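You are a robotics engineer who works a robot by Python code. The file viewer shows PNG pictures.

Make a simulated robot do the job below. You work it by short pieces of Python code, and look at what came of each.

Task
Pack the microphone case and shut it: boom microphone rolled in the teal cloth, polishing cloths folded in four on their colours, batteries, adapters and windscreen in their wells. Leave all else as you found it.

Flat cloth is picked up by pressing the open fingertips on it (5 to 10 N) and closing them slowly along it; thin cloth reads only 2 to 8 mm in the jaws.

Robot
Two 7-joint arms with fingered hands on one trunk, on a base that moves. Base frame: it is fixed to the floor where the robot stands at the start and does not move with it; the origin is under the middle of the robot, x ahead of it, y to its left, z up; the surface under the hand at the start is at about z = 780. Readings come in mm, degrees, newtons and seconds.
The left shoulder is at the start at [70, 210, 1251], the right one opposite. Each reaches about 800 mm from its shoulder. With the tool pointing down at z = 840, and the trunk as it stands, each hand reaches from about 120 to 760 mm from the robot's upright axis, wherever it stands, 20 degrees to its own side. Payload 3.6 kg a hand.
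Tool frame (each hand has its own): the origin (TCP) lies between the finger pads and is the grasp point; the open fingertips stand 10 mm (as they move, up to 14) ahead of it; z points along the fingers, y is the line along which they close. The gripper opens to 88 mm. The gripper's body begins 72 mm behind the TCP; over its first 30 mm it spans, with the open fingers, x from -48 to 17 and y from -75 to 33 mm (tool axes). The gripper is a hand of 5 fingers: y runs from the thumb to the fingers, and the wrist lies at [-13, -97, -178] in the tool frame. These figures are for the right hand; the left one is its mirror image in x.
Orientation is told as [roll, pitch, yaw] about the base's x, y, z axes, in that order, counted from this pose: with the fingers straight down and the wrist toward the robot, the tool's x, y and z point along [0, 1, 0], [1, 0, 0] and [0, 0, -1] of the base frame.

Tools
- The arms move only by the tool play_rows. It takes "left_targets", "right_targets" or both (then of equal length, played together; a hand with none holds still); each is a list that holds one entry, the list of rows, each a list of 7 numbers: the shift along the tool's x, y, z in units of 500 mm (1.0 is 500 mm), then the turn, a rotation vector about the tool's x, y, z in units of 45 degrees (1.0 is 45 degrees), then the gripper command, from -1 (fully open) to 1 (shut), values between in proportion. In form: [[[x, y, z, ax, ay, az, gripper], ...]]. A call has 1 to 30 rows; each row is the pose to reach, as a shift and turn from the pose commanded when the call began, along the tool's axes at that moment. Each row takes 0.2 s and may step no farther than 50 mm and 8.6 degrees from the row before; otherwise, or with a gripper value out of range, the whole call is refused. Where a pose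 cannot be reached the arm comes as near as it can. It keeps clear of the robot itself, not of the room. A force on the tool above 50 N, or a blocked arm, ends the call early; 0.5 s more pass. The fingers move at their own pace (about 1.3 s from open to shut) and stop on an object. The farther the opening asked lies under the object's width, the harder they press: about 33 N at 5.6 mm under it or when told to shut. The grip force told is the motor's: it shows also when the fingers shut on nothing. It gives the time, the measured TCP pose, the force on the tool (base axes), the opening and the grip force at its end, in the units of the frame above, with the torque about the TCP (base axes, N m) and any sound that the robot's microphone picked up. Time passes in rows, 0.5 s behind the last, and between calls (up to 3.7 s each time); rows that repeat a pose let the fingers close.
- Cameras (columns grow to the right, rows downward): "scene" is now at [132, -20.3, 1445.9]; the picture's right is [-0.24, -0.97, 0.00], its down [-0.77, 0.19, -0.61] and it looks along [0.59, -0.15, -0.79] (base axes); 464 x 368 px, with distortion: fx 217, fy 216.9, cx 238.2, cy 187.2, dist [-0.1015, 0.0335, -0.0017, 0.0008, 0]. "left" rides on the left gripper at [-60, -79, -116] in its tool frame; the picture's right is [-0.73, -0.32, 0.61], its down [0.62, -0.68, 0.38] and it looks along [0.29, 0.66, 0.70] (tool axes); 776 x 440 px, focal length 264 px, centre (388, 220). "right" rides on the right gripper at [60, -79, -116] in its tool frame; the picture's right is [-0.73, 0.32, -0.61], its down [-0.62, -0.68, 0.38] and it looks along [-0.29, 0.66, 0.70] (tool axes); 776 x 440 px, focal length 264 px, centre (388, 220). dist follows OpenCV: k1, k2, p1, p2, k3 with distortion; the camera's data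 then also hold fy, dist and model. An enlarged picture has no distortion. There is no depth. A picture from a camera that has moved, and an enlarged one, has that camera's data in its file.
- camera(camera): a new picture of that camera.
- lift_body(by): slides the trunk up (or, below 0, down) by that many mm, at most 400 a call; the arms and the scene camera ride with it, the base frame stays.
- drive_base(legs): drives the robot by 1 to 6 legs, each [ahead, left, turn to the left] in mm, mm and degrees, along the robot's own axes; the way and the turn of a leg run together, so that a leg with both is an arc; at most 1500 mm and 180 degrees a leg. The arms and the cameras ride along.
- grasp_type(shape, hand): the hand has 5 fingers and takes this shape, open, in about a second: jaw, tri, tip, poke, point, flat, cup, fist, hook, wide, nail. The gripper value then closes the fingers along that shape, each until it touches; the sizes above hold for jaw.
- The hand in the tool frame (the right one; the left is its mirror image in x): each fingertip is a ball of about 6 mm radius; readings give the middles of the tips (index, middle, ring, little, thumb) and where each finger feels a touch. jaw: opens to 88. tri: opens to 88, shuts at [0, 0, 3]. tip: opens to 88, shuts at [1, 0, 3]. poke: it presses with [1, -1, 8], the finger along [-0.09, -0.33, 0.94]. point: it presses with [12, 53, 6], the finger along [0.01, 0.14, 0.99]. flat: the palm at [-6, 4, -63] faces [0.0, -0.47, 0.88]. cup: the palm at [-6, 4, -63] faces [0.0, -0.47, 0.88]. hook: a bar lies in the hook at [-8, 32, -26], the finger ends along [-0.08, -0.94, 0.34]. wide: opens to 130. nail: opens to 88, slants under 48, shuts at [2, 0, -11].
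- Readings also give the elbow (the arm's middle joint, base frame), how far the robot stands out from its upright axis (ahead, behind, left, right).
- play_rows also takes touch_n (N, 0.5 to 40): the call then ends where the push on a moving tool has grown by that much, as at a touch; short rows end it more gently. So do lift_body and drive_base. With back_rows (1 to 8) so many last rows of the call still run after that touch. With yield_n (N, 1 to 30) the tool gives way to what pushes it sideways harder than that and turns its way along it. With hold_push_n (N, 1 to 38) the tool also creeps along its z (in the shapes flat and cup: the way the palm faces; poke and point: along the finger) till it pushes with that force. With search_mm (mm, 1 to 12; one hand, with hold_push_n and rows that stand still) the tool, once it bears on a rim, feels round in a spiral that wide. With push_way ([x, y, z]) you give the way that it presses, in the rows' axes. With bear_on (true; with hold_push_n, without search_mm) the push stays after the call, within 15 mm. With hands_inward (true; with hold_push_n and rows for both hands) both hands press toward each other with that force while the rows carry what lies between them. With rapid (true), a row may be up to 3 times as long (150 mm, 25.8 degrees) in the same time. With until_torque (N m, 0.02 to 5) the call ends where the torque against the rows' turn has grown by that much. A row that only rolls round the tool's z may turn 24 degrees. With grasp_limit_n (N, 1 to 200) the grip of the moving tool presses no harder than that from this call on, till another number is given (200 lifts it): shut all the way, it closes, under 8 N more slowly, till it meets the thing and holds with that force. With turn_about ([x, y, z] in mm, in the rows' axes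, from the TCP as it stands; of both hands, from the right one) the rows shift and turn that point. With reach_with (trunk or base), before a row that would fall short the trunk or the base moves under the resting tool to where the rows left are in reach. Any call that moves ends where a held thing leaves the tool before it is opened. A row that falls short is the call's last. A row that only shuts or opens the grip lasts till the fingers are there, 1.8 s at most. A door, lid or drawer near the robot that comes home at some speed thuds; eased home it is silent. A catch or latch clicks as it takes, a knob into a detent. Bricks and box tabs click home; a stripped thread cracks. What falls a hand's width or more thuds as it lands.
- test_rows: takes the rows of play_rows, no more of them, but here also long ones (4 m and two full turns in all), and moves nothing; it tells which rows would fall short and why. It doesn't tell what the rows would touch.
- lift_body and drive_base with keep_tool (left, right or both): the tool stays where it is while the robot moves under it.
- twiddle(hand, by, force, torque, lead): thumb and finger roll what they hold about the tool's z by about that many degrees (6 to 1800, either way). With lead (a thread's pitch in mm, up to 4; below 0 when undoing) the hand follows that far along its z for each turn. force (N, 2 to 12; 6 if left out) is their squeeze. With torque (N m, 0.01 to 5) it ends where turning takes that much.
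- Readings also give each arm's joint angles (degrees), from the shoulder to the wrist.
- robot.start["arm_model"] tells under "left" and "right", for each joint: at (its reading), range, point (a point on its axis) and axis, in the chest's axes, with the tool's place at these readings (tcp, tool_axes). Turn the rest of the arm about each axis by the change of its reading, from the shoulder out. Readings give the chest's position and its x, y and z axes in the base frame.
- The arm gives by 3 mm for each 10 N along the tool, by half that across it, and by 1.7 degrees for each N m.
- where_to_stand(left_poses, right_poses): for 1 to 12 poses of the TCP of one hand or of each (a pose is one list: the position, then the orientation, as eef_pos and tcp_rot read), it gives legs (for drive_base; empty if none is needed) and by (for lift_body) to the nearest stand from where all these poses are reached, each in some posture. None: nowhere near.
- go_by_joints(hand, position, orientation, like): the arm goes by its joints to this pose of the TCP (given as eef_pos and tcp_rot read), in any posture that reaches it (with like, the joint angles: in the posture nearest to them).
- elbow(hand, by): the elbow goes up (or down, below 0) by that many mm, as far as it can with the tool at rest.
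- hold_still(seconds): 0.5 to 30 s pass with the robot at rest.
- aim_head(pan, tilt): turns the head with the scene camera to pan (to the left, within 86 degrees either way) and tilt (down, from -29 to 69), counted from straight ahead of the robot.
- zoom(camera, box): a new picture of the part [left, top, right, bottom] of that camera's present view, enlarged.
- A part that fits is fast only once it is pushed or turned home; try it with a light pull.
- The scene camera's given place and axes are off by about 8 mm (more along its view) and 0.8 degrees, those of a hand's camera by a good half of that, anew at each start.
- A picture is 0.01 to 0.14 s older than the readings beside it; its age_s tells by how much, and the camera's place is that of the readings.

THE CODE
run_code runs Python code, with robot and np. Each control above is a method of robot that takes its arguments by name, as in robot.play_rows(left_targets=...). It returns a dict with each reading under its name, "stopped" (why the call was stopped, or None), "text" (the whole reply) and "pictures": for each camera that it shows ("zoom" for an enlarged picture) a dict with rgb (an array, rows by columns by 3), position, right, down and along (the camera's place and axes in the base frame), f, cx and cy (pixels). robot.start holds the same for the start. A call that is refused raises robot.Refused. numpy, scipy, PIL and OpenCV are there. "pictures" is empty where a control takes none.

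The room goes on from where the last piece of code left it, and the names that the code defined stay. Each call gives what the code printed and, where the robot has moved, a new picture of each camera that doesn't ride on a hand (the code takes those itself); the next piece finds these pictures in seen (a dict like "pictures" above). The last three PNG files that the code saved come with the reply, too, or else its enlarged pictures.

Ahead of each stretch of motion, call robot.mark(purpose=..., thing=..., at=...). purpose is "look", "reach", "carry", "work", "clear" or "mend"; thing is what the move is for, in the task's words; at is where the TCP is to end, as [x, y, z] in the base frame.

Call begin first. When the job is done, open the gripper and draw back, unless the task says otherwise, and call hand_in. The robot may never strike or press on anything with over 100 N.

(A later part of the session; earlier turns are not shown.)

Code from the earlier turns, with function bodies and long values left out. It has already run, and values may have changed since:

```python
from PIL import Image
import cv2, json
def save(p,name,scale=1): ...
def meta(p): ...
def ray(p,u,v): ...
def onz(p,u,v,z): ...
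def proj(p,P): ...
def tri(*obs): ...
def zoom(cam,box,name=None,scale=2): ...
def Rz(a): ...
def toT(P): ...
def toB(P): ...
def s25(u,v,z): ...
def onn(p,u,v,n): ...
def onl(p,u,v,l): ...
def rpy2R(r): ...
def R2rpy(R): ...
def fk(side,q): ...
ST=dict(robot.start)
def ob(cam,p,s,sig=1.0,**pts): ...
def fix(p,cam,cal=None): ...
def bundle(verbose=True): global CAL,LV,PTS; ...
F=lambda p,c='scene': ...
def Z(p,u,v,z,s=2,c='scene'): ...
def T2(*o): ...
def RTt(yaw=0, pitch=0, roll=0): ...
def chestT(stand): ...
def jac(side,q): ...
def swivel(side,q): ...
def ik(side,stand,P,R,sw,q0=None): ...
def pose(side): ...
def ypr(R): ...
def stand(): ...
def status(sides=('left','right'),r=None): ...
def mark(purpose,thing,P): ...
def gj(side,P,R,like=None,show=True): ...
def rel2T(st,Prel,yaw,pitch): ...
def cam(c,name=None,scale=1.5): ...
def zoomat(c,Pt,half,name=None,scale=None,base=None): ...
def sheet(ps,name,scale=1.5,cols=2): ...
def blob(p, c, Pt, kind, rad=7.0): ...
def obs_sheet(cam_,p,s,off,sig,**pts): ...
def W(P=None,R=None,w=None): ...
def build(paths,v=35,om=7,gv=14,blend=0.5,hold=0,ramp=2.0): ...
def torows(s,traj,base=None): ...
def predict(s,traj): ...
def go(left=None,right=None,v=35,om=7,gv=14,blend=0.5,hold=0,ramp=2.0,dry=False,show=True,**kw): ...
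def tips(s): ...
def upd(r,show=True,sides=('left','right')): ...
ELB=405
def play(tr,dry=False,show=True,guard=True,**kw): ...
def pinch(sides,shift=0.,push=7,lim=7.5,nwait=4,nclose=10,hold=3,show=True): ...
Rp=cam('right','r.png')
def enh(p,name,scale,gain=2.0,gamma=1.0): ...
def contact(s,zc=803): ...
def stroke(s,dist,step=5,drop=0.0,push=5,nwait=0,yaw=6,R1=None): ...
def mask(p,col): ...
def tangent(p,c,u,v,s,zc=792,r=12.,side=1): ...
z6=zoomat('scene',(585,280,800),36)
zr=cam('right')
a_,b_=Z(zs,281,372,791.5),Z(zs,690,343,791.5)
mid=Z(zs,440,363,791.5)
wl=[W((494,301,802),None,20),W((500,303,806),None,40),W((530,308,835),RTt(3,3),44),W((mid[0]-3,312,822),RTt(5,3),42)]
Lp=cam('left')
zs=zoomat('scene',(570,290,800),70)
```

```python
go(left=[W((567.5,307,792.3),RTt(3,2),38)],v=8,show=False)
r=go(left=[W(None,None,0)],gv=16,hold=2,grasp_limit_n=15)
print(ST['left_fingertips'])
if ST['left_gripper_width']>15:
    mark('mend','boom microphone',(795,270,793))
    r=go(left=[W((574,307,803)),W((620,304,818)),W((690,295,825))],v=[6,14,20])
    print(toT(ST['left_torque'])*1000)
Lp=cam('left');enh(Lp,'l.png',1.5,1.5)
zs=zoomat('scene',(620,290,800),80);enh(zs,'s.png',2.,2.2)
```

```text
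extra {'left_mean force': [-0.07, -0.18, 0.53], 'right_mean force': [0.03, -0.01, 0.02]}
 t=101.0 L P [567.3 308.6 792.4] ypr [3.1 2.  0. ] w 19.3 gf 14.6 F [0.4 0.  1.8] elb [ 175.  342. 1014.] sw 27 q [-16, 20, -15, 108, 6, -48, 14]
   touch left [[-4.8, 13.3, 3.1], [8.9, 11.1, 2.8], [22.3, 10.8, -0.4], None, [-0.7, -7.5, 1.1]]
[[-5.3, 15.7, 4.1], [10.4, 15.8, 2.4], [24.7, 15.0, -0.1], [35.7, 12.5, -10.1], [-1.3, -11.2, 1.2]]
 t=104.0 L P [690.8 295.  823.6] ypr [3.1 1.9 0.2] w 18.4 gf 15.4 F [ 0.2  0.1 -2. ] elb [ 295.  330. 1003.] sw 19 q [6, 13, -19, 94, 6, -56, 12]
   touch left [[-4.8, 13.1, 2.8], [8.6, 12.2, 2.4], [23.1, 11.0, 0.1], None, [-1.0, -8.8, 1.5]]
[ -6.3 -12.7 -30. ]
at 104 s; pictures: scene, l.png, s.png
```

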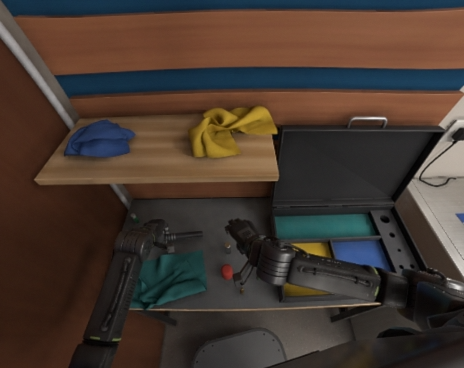

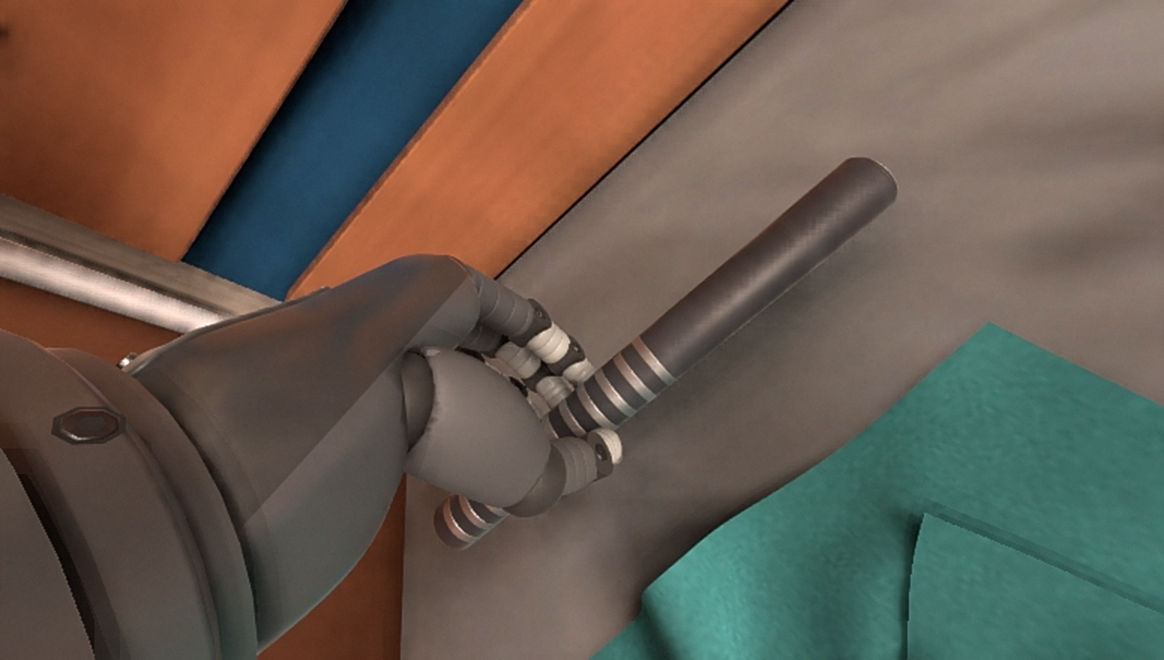

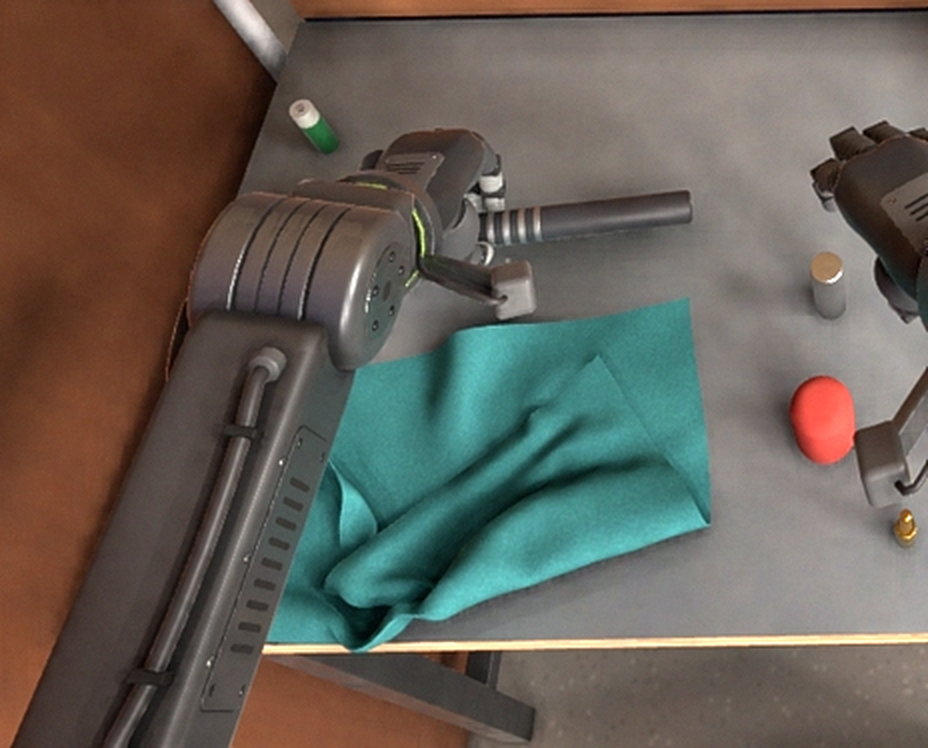

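```python
r=go(left=[W((790,275,818),RTt(3,3)),W((796,275,800)),W((796,275,790))],v=[25,10,4],ramp=1.5,touch_n=3) if False else None
go(left=[W((785,276,820),RTt(3,3)),W((797,275,799))],v=[25,10],show=False)
r=go(left=[W((797,275,790))],v=4,ramp=1,touch_n=3)
P,R=pose('left')
mark('mend','teal cloth',(600,392,815))
r=go(left=[W(P+[0,0,1.5],None,38),W(P+[-2,0,30],None,42),W((700,330,850),RTt(6,3),52),W((600,385,830),RTt(9,0),54)],v=[5,12,30,30],gv=8)
Lp=cam('left');enh(Lp,'l.png',1.5,1.5)
zs=zoomat('scene',(620,290,800),80);enh(zs,'s.png',2.,2.2)
zr=cam('right');enh(zr,'r.png',1.5,2)
```

```text
t=107.4 L P [797.8 275.1 791.8] ypr [ 3.2  3.1 -0.1] w 18.4 gf 15.1 F [0.  1.5 0.4] elb [ 408.  319. 1044.] sw 27 q [29, 8, -33, 57, 9, -41, 20]
   touch left [[-5.4, 13.1, 2.3], [9.0, 12.9, 3.2], [23.6, 11.1, 0.0], None, [-1.1, -9.2, 1.5]]
Traceback (most recent call last):
  File "code54", line 7, in <module>
    r=go(left=[W(P+[0,0,1.5],None,38),W(P+[-2,0,30],None,42),W((700,330,850),RTt(6,3),52),W((600,385,830),RTt(9,0),54)],v=[5,12,30,30],gv=8)
  File "code15", line 60, in go
    return play(build(paths,v,om,gv,blend,hold,ramp),dry,show,**kw)
  File "code20", line 7, in play
    if o[:,1].max()>ELB: raise RuntimeError(f'left elbow would reach l={o[:,1].max():.0f}')
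                         ^^^^^^^^^^^^^^^^^^^^^^^^^^^^^^^^^^^^^^^^^^^^^^^^^^^^^^^^^^^^^^^^^^
RuntimeError: left elbow would reach l=431
at 107 s; pictures: scene
```

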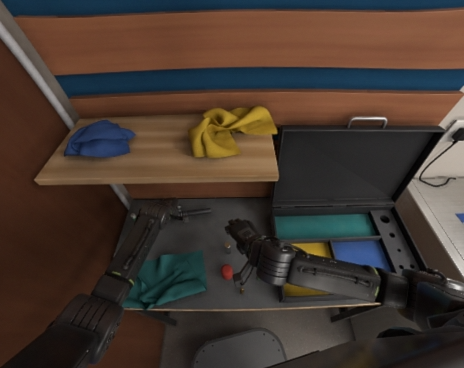

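```python
def gjs(side,P,R,sw,dry=False,show=True):
    st=stand();q0=np.array(ST[side+'_joint angles']);q1,e,E,s=ik(side,st,P,R,sw,q0);c,Rc_=chestT(st)
    path=[(c+Rc_@fk(side,q0+t*(q1-q0))[0],c+Rc_@fk(side,q0+t*(q1-q0))[2][3]) for t in np.linspace(0,1,7)]
    if dry or e>2:
        print('ik err',round(e,1),'q',q1.round(),'sw',round(s))
        for p,E in path: print('   tcp',p.round(),'elb',E.round())
        if e>2 and not dry: raise RuntimeError('ik')
        return
    if side=='left' and max(E[1] for p,E in path)>ELB: raise RuntimeError('elbow')
    return gj(side,P,R,q1,show)
r=go(left=[W(P+[0,0,1.5],None,38),W(P+[-3,0,30],None,46),W(P+[-25,5,55],None,54)],v=[5,12,25],gv=8)
gjs('left',(600,385,835),RTt(9,0),15,dry=True)
gjs('left',(600,385,835),RTt(9,0),15)
Lp=cam('left');enh(Lp,'l.png',1.5,1.5)
zs=zoomat('scene',(620,290,800),80);enh(zs,'s.png',2.,2.2)
zr=cam('right');enh(zr,'r.png',1.5,2)
```

```text
t=110.9 L P [773.  280.7 845.7] ypr [ 3.2  3.1 -0.1] w 54.9 gf 0.0 F [-0.2  0.2 -0.3] elb [ 380.  343. 1034.] sw 28 q [24, 13, -31, 78, 10, -54, 21]
ik err 0.0 q [ -9.  10.   4. 107.  14. -62.  -5.] sw 15
   tcp [771. 282. 848.] elb [ 377.  347. 1033.]
   tcp [749. 288. 844.] elb [ 353.  341. 1021.]
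   tcp [725. 299. 841.] elb [ 328.  335. 1011.]
   tcp [699. 315. 838.] elb [ 302.  329. 1004.]
   tcp [669. 336. 836.] elb [275. 322. 999.]
   tcp [636. 359. 835.] elb [247. 316. 997.]
   tcp [600. 385. 835.] elb [219. 310. 997.]
 t=112.4 L P [599.6 384.1 835.6] ypr [ 8.9  0.1 -0. ] w 54.9 gf 0.0 F [ 0.4 -0.1 -0.2] elb [ 218.  314. 1000.] sw 16 q [-9, 11, 3, 108, 14, -61, -4]
at 112 s; pictures: scene, l.png, s.png, r.png
```

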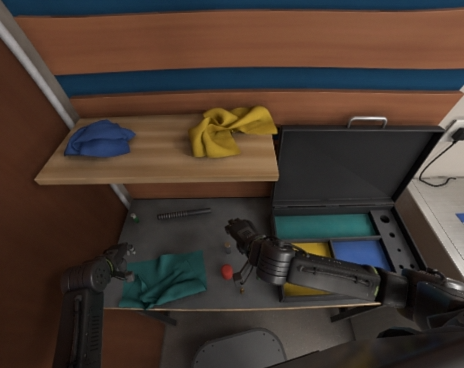

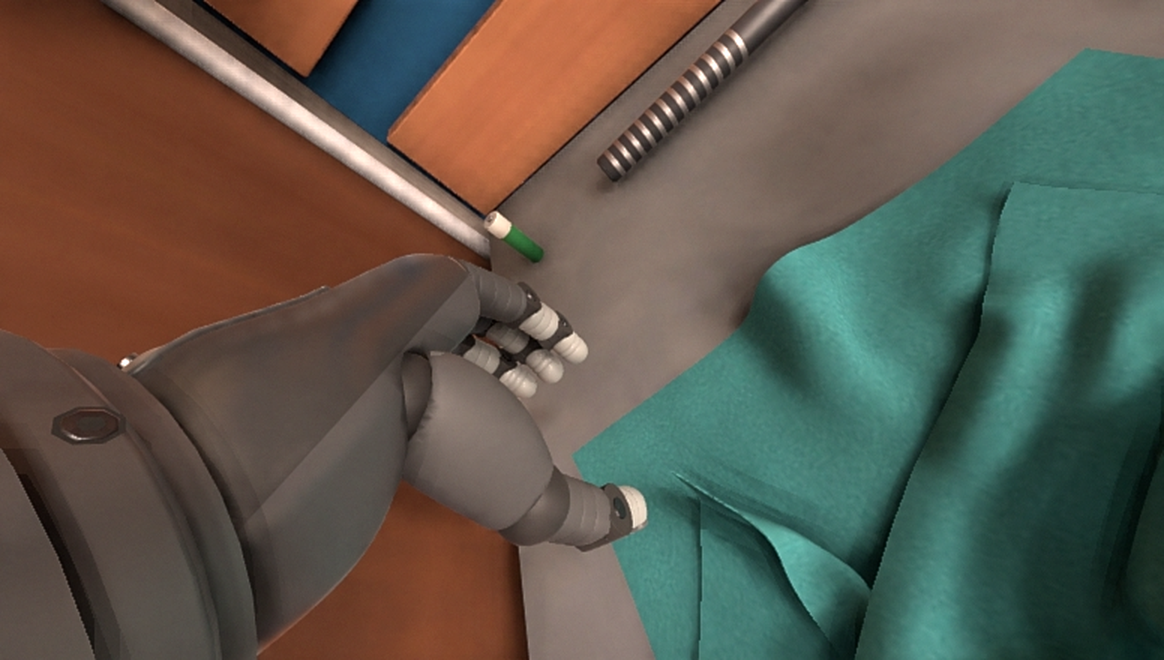

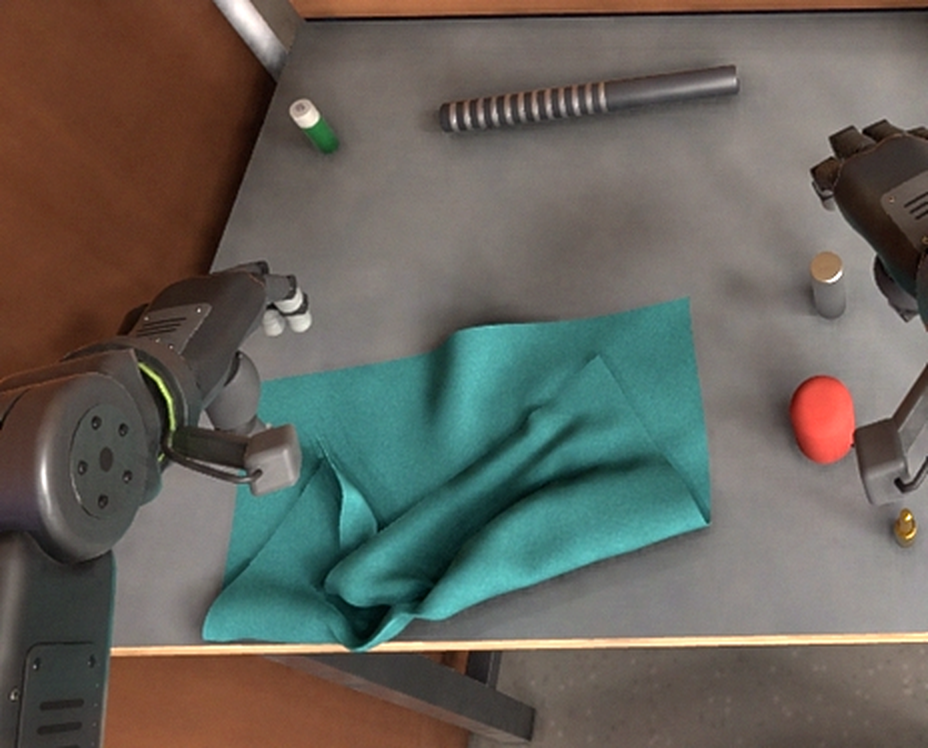

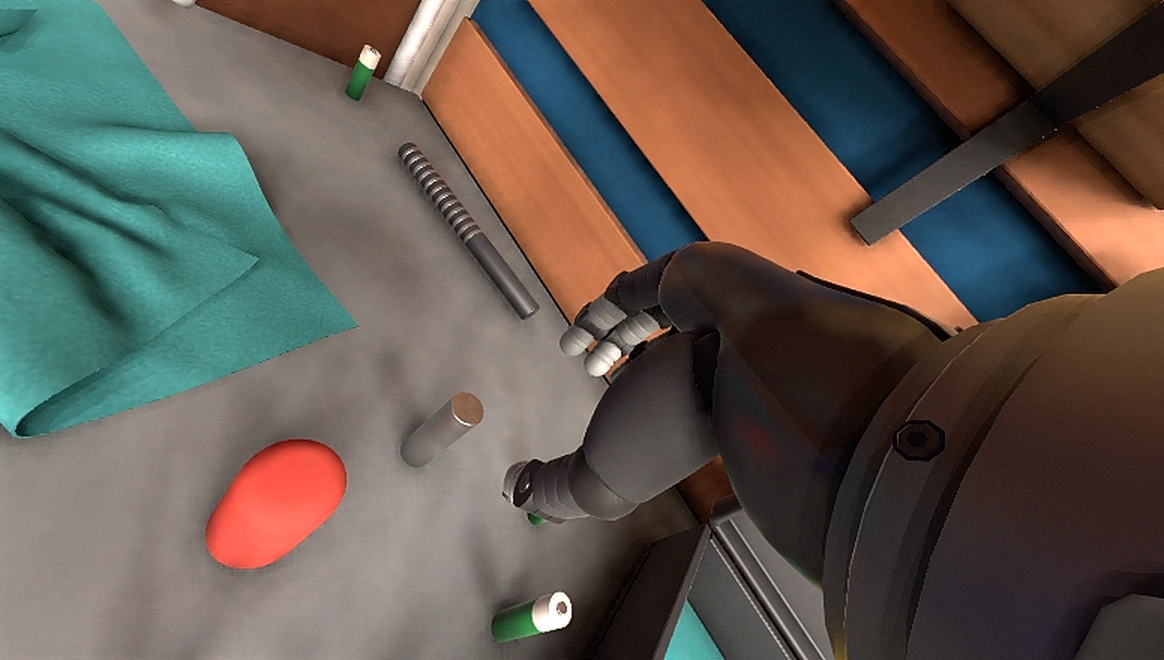

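```python
def topview(p,c,name,z=781,box=(460,880,-80,500),k=2.0,gain=2.0,pts=()):
    n0,n1,l0,l1=box;ns=n1-(np.arange(int((n1-n0)*k))+.5)/k;ls=l1-(np.arange(int((l1-l0)*k))+.5)/k
    N,L=np.meshgrid(ns,ls,indexing='ij');P=toB(np.stack([N.ravel(),L.ravel(),np.full(N.size,z)],1))
    uv=proj(fix(p,c),P).reshape(*N.shape,2).astype(np.float32)-0.5
    im=cv2.remap(p['rgb'],uv[...,0],uv[...,1],cv2.INTER_CUBIC);im=np.clip(im*gain,0,255).astype(np.uint8).copy()
    for n in range(int(np.ceil(n0/50))*50,n1,50):
        y=int((n1-n)*k);im[y,::4]=255;cv2.putText(im,str(n),(2,y-2),0,.45,(255,255,0),1)
    for l in range(int(np.ceil(l0/50))*50,l1,50):
        x=int((l1-l)*k);im[::4,min(x,im.shape[1]-1)]=255;cv2.putText(im,str(l),(x+2,12),0,.45,(255,255,0),1)
    for q in pts: cv2.circle(im,(int((l1-q[1])*k),int((n1-q[0])*k)),int(6*k),(255,0,255),1)
    Image.fromarray(im).save(name)
topview(zs,'scene','a.png',box=(460,720,120,480),k=3)
print('L',[Z(Lp,u,v,783,1.5,'left').round() for u,v in[(575,457),(720,340),(700,490),(700,640),(677,473),(650,650)]])
```

```text
L [array([609., 433., 783.]), array([628., 340., 783.]), array([572., 375., 783.]), array([526., 394., 783.]), array([581., 382., 783.]), array([526., 416., 783.])]
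at 112 s; pictures: a.png
```

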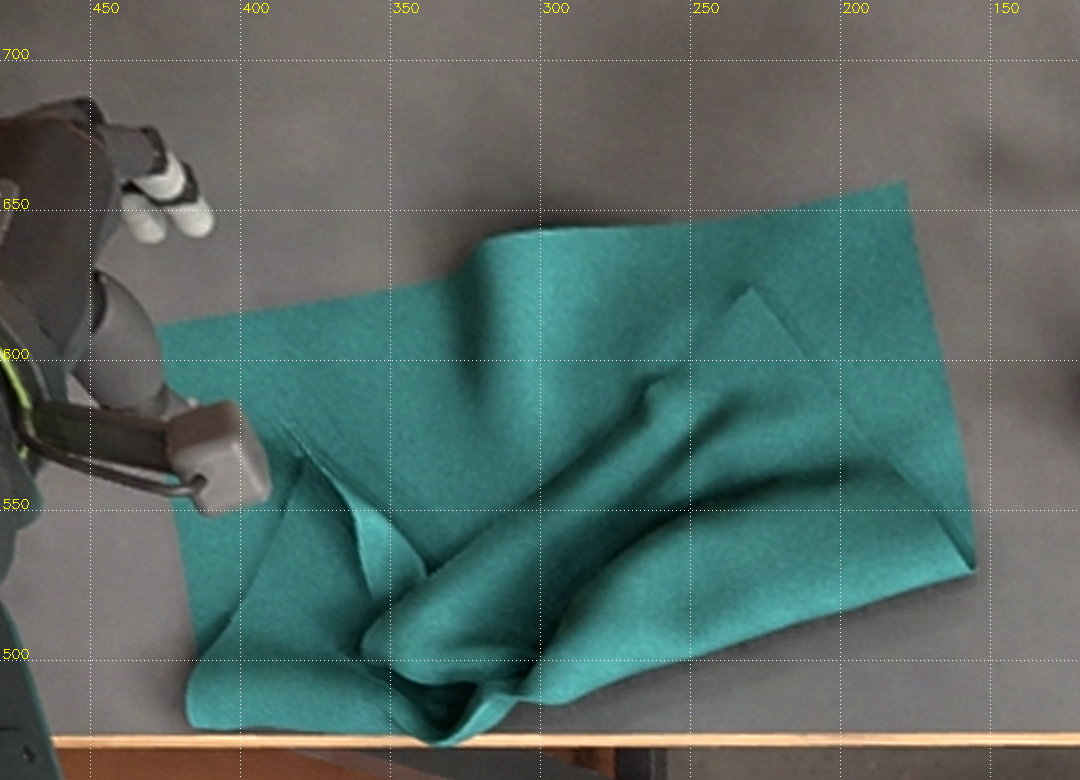

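```python
mark('mend','teal cloth',(573,404,790))
wl=[W((580,398,820),RTt(4,0,4),52),W((573,404,794),RTt(2,0,5),52)]
wr=[W((620,180,850),RTt(16,4),52),W((616,193,793),RTt(12,1),52)]
go(left=wl,right=wr,v=[30,16],dry=True)
go(left=wl,right=wr,v=[30,16])
r=pinch(('left','right'),shift=0,nclose=8,hold=2)
print(ST['left_fingertips'],ST['right_fingertips'],ST['stands out'])
Lp=cam('left');enh(Lp,'l.png',1.5,1.5)
zs=zoomat('scene',(620,290,800),80);enh(zs,'s.png',2.,2.2)
zr=cam('right');enh(zr,'r.png',1.5,2)
```

```text
11 rows; reach ok
  left elbow l range 314.0 333.0 end elb [ 193.  333. 1005.] sw 25.0 maxerr 0.0 q [-13.  16.   2. 102.  18. -52. -12.]
  right elbow l range -293.0 -114.0 end elb [ 428. -114. 1005.] sw 18.0 maxerr 0.0 q [ 14.   2. -61.  83. -21. -72.  67.]
 t=115.1 L P [572.7 406.4 793.8] ypr [ 2.1 -0.1  4.9] w 53.4 gf 0.1 F [0.  0.  0.5] elb [ 192.  340. 1013.] sw 27 q [-14, 17, 1, 102, 18, -51, -10]
 t=115.1 R P [615.7 194.3 794. ] ypr [12.2  1.2  0.2] w 49.5 gf 0.0 F [-0.1 -0.3  0.2] elb [ 425. -116. 1004.] sw 18 q [14, 2, -61, 83, -22, -71, 67]
  extra {'left_mean force': [-0.73, -0.4, 6.31], 'right_mean force': [0.04, 0.09, 6.06]}
 t=118.5 L P [572.4 405.9 790.9] ypr [ 2.2 -0.   5.1] w 22.9 gf 7.6 F [-0.2 -0.5  5.1] elb [ 194.  340. 1009.] sw 27 q [-13, 17, 0, 101, 18, -51, -10]
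 t=118.5 R P [613.4 194.3 789.6] ypr [12.1  0.7  0. ] w 11.9 gf 7.4 F [-0.8 -0.6  5.5] elb [ 426. -114. 1004.] sw 17 q [14, 1, -60, 82, -22, -70, 67]
[[-4.7, 32.3, 3.3], [8.9, -0.9, 3.2], [22.7, 2.4, 1.1], [35.9, 35.1, -10.8], [0.2, -21.0, 3.1]] [[5.2, 5.9, 2.1], [-8.7, -0.2, 2.7], [-23.3, 0.2, -0.3], [-36.5, 1.5, -9.6], [-0.1, -20.2, 2.2]] [464.0, 267.0, 359.0, 275.0]
at 119 s; pictures: scene, l.png, s.png, r.png
```

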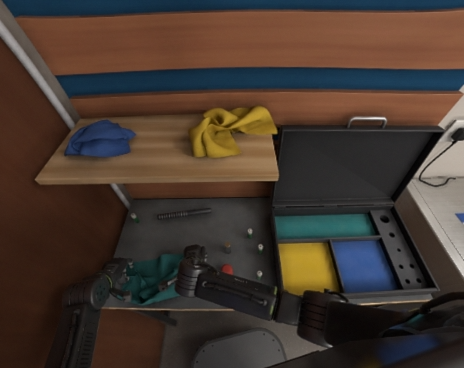

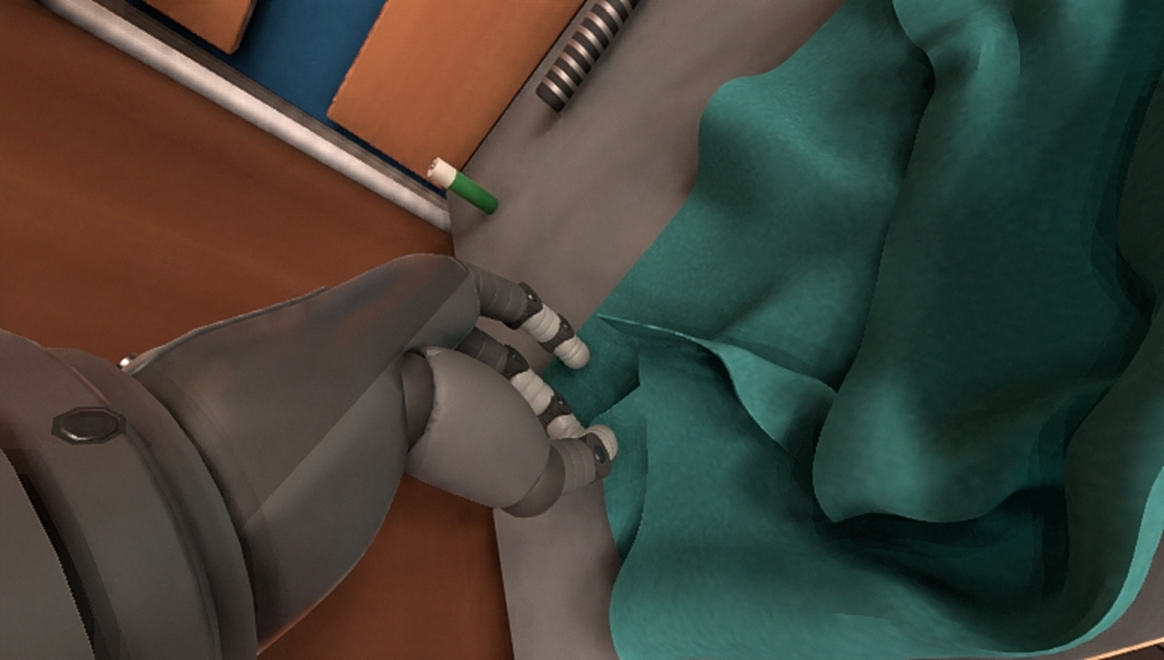

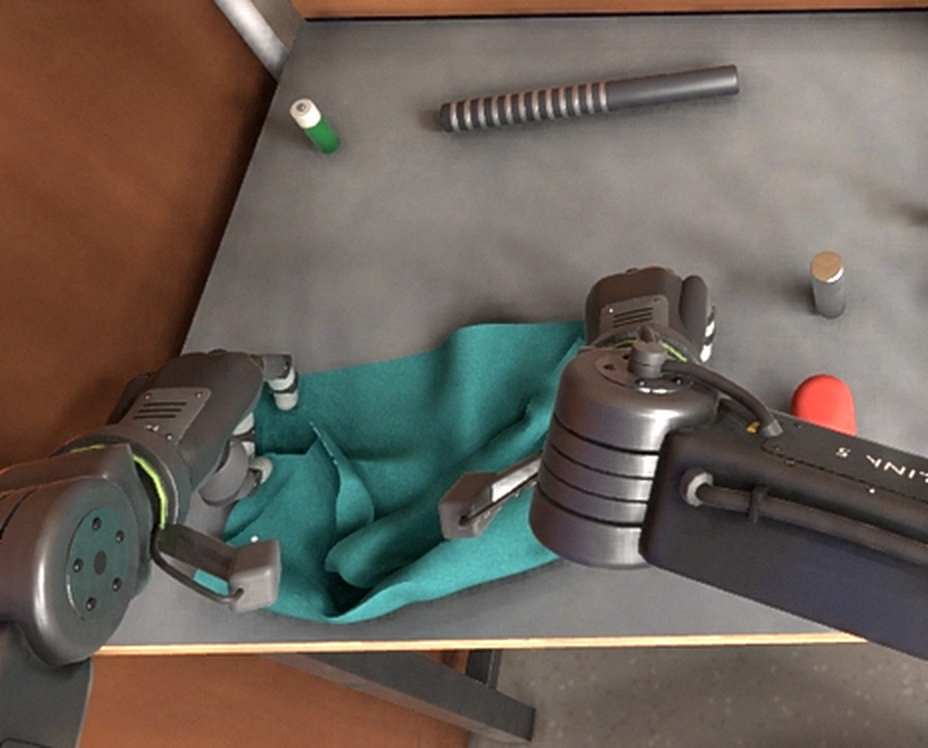

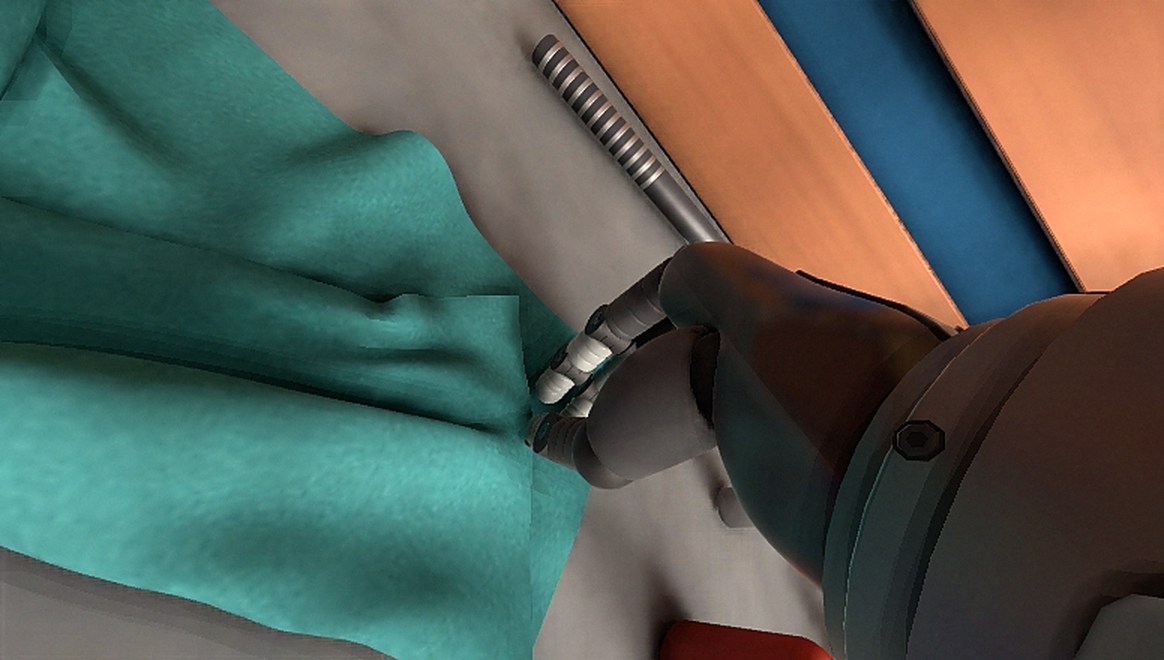

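```python
tr={s:[(*pose(s),0)]*5 for s in('left','right')}
r=play(tr,hold_push_n=4,grasp_limit_n=14)
print(ST['left_fingertips'],ST['right_fingertips'])
a=zoom('left',[300,190,520,340]);enh(a,'a.png',1.5,1.6);b=zoom('right',[260,170,480,330]);enh(b,'b.png',1.5,2)
```

```text
STOPPED: stopped in row 3 (right hand): the held thing left the tool; the commanded pose is now the measured one
  extra {'left_mean force': [2.54, -1.15, 4.65], 'right_mean force': [-2.25, 0.23, 8.32]}
 t=119.9 L P [572.8 405.6 790.2] ypr [2.2 0.5 4.9] w 7.0 gf 13.9 F [0.9 0.1 0.4] elb [ 192.  338. 1010.] sw 28 q [-13, 17, 0, 101, 18, -50, -10]
 t=119.9 R P [615.  196.  790.8] ypr [12.1  0.7 -0.1] w 0.1 gf 13.1 F [-0.2  0.6 -0.6] elb [ 422. -113. 1004.] sw 17 q [14, 1, -60, 82, -22, -71, 66]
[[-4.6, 16.6, 2.4], [8.6, -5.9, 1.2], [22.9, 4.4, 0.9], [36.8, 27.1, -10.0], [-2.7, 3.8, -3.5]] [[8.3, -0.2, 2.8], [-8.1, -2.1, 3.3], [-22.4, -2.0, 0.1], [-36.4, -0.2, -9.4], [-0.5, -3.6, 1.4]]
at 121 s; pictures: scene, a.png, b.png
```

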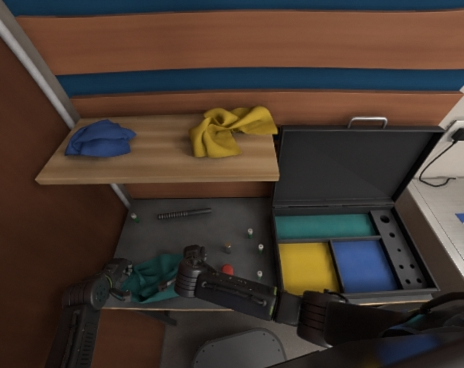

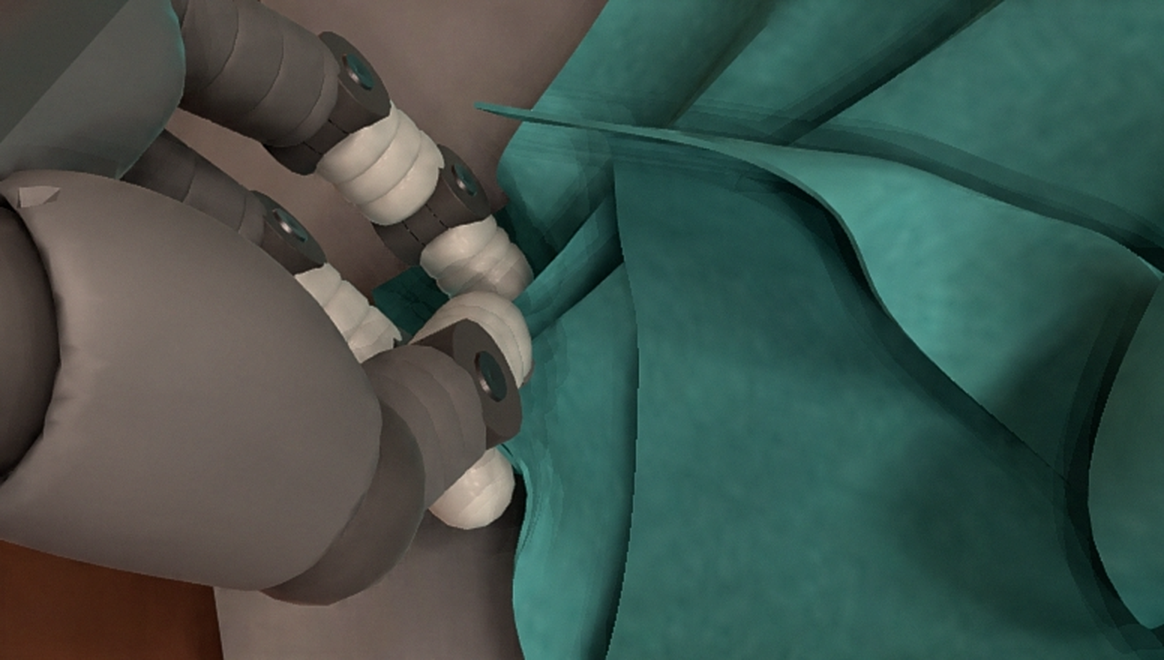

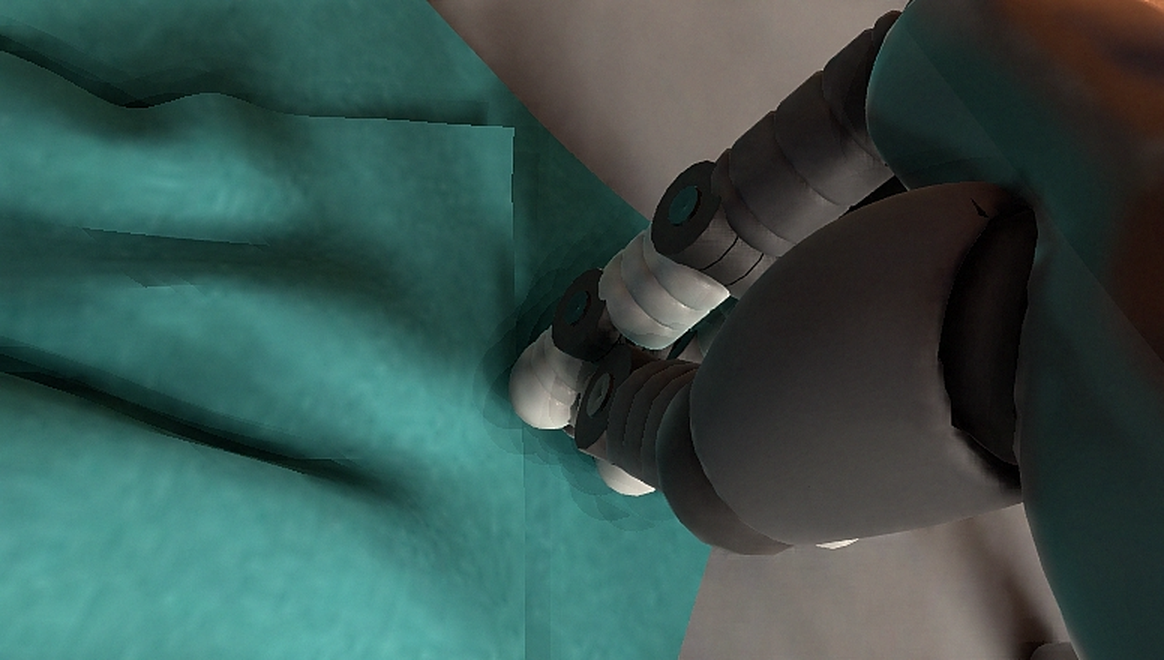

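```python
PL,_=pose('left');PR,_=pose('right')
r=go(left=[W(PL+[0,0,8],None,0),W(PL+[3,-3,26])],right=[W(PR+[0,0,8],None,0),W(PR+[0,0,26])],v=7,ramp=1)
print(ST['left_fingertips'],ST['right_fingertips'])
Lp=cam('left');enh(Lp,'l.png',1.5,1.5)
zs=zoomat('scene',(620,290,800),80);enh(zs,'s.png',2.,2.2)
zr=cam('right');enh(zr,'r.png',1.5,2)
```

```text
t=123.2 L P [577.  402.4 816.1] ypr [2.2 0.5 4.9] w 6.5 gf 13.8 F [-0.4  0.1 -0.4] elb [ 191.  340. 1010.] sw 27 q [-13, 18, 1, 106, 17, -55, -8]
 t=123.2 R P [615.9 195.8 816.9] ypr [12.1  0.7 -0.1] w 0.1 gf 13.8 F [-0.2 -0.1  0.2] elb [ 424. -115. 1005.] sw 17 q [14, 2, -60, 88, -21, -75, 64]
[[-5.0, 15.8, 2.1], [8.6, -5.9, 1.2], [23.4, 2.2, 0.7], [35.5, 16.4, -10.0], [-2.2, 4.8, -4.2]] [[2.6, 0.1, 1.4], [-10.4, 0.6, 3.2], [-23.4, 3.0, -0.1], [-36.3, 4.1, -9.9], [-2.4, 3.1, -0.4]]
at 123 s; pictures: scene, l.png, s.png, r.png
```

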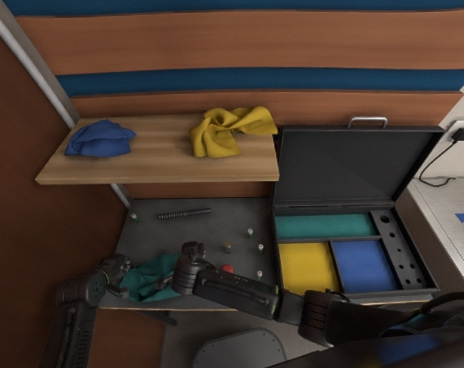

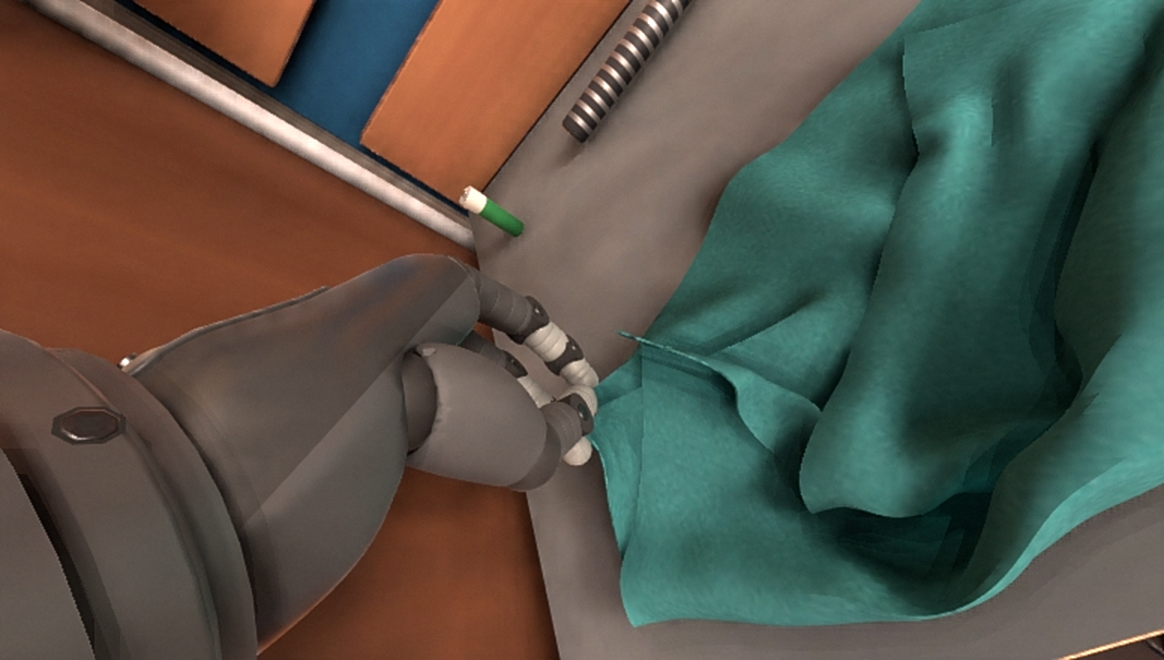

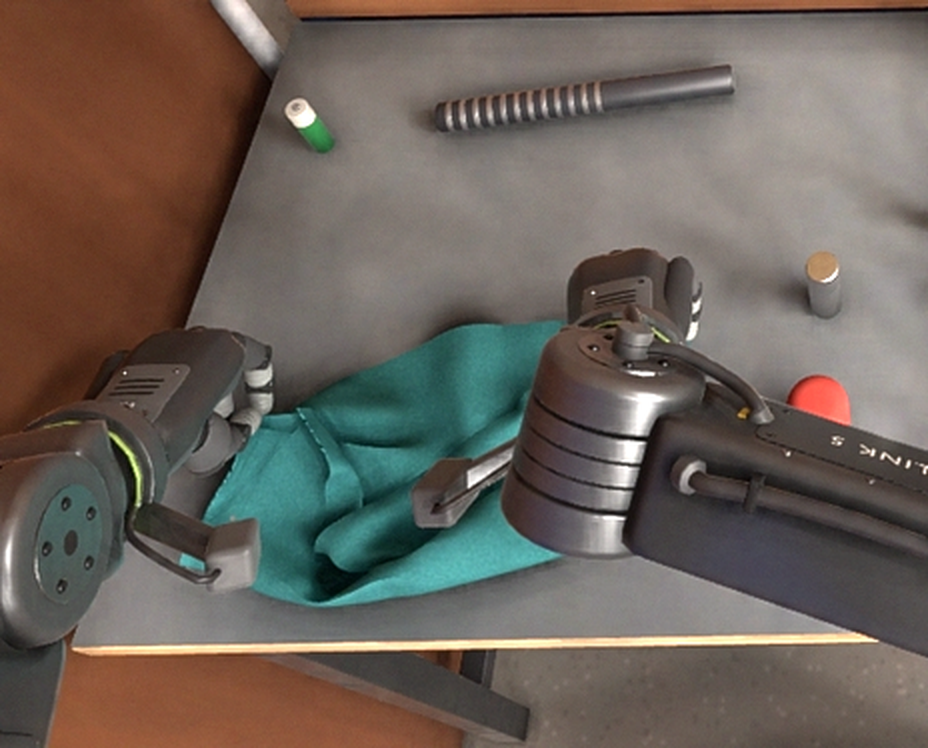

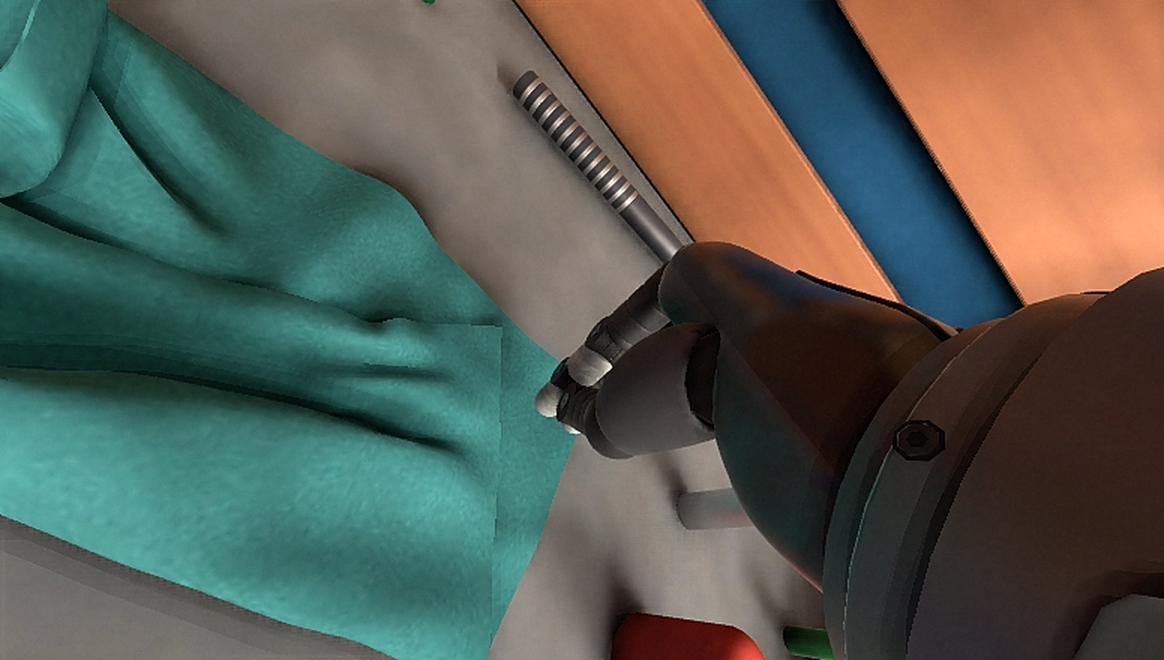

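```python
wl=[W((580,375,880),RTt(4,12,2)),W((590,335,970),RTt(4,30)),W((590,320,1040),RTt(4,45))]
wr=[W((616,185,850),RTt(14,4),30),W((600,110,890),RTt(20,10,10),60),W((585,75,900),RTt(20,15,25),60)]
tr=build({'left':wl,'right':wr},v=25)
play(tr,dry=True)
```

```text
12 rows; reach ok
  left elbow l range 277.0 340.0 end elb [ 116.  277. 1024.] sw 14.0 maxerr 0.0 q [-30.   9.   3. 141.  17. -29.  -7.]
  right elbow l range -326.0 -116.0 end elb [ 386. -326. 1052.] sw 42.0 maxerr 0.0 q [ -4.  40. -50. 126. -15. -43.  73.]
at 123 s; pictures: scene
```

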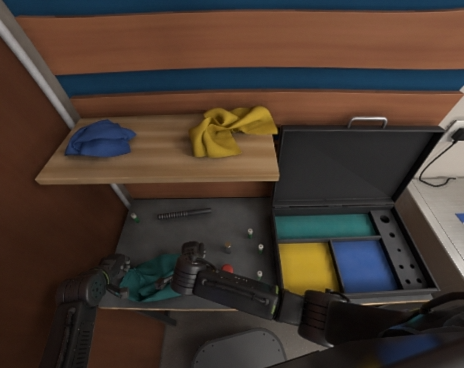

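```python
mark('mend','teal cloth',(590,320,1040))
r=play(tr)
def look(P=(580,290,860),half=90,gs=2.2,gl=1.5,gr=2):
    global Lp,Rp,zs
    Lp=cam('left');enh(Lp,'l.png',1.5,gl)
    zs=zoomat('scene',P,half);enh(zs,'s.png',2.,gs)
    Rp=cam('right');enh(Rp,'r.png',1.5,gr)
look((580,290,880),100)
```

```text
t=127.0 L P [ 589.8  318.2 1039.8] ypr [ 4.1 44.9  0.3] w 6.5 gf 14.0 F [ 0.7 -0.7  0. ] elb [ 115.  291. 1027.] sw 17 q [-30, 11, 1, 141, 11, -28, 0]
 t=127.0 R P [583.1  74.6 899.9] ypr [20.2 14.8 25.3] w 58.3 gf 0.1 F [ 0.9 -0.3  0.1] elb [ 387. -327. 1052.] sw 42 q [-4, 40, -50, 126, -14, -42, 73]
at 128 s; pictures: scene, l.png, s.png, r.png
```

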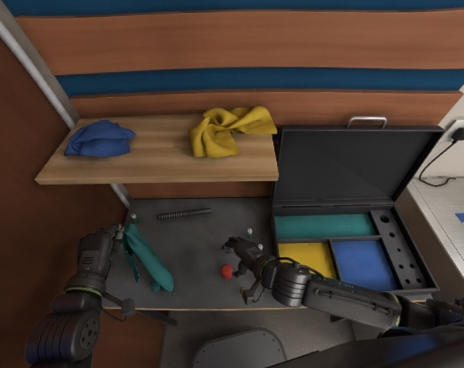

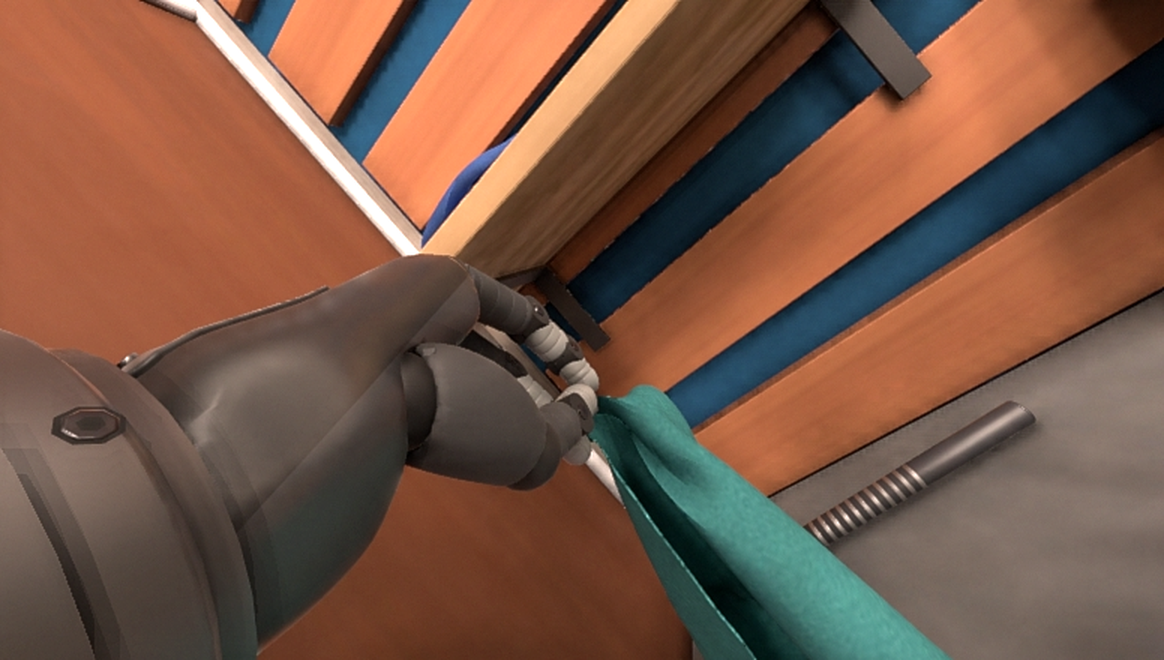

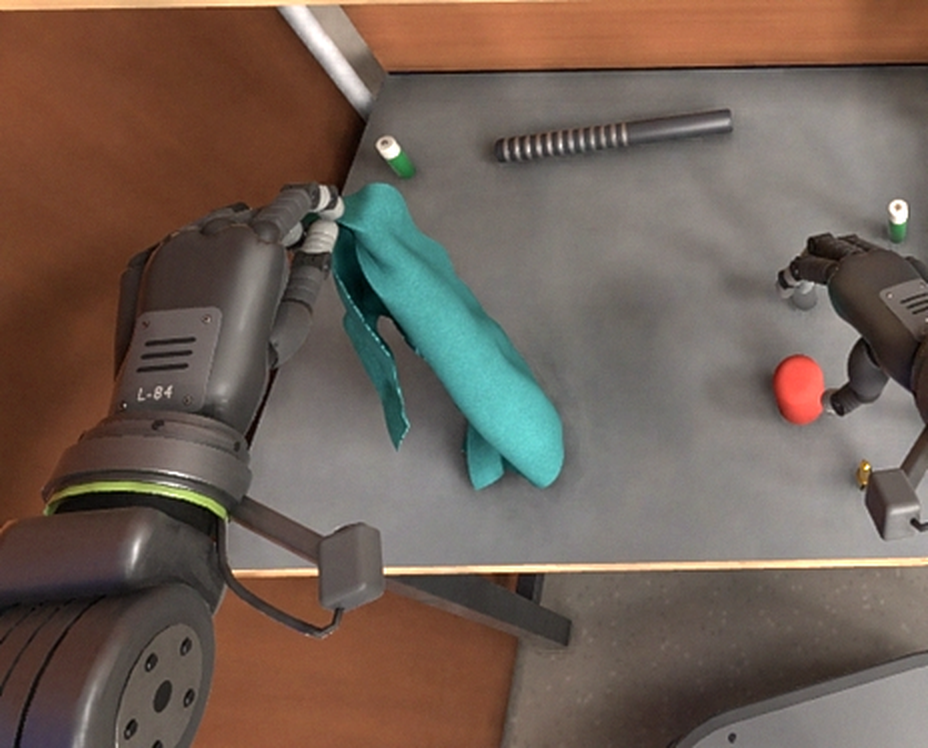

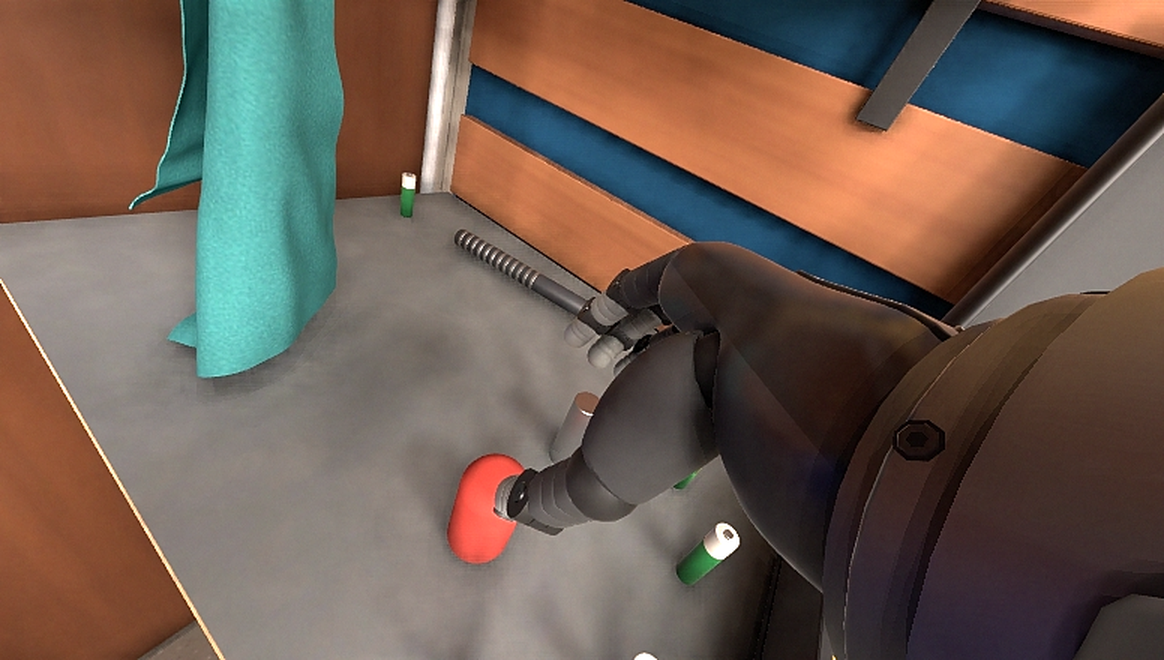

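```python
print('D',T2((zs,'scene',2,398,449),(Rp,'right',1.5,130,208)))
print('C',T2((zs,'scene',2,477,490),(Rp,'right',1.5,167,339)))
D=T2((zs,'scene',2,398,449),(Rp,'right',1.5,130,208))[0]
a=zoomat('scene',D+[10,0,30],36);enh(a,'a.png',2,2.2)
b=zoomat('right',D+[10,0,30],110);enh(b,'b.png',1.5,2)
def epi(p,c,s,u,v,q,cq,sq,name,gain=2,depths=np.arange(100,900,10)):
    pass
```

```text
D (array([529.3, 340.1, 859.8]), [0.8, 0.8])
C (array([520.8, 311.9, 787.9]), [1.5, 1.5])
at 128 s; pictures: a.png, b.png
```

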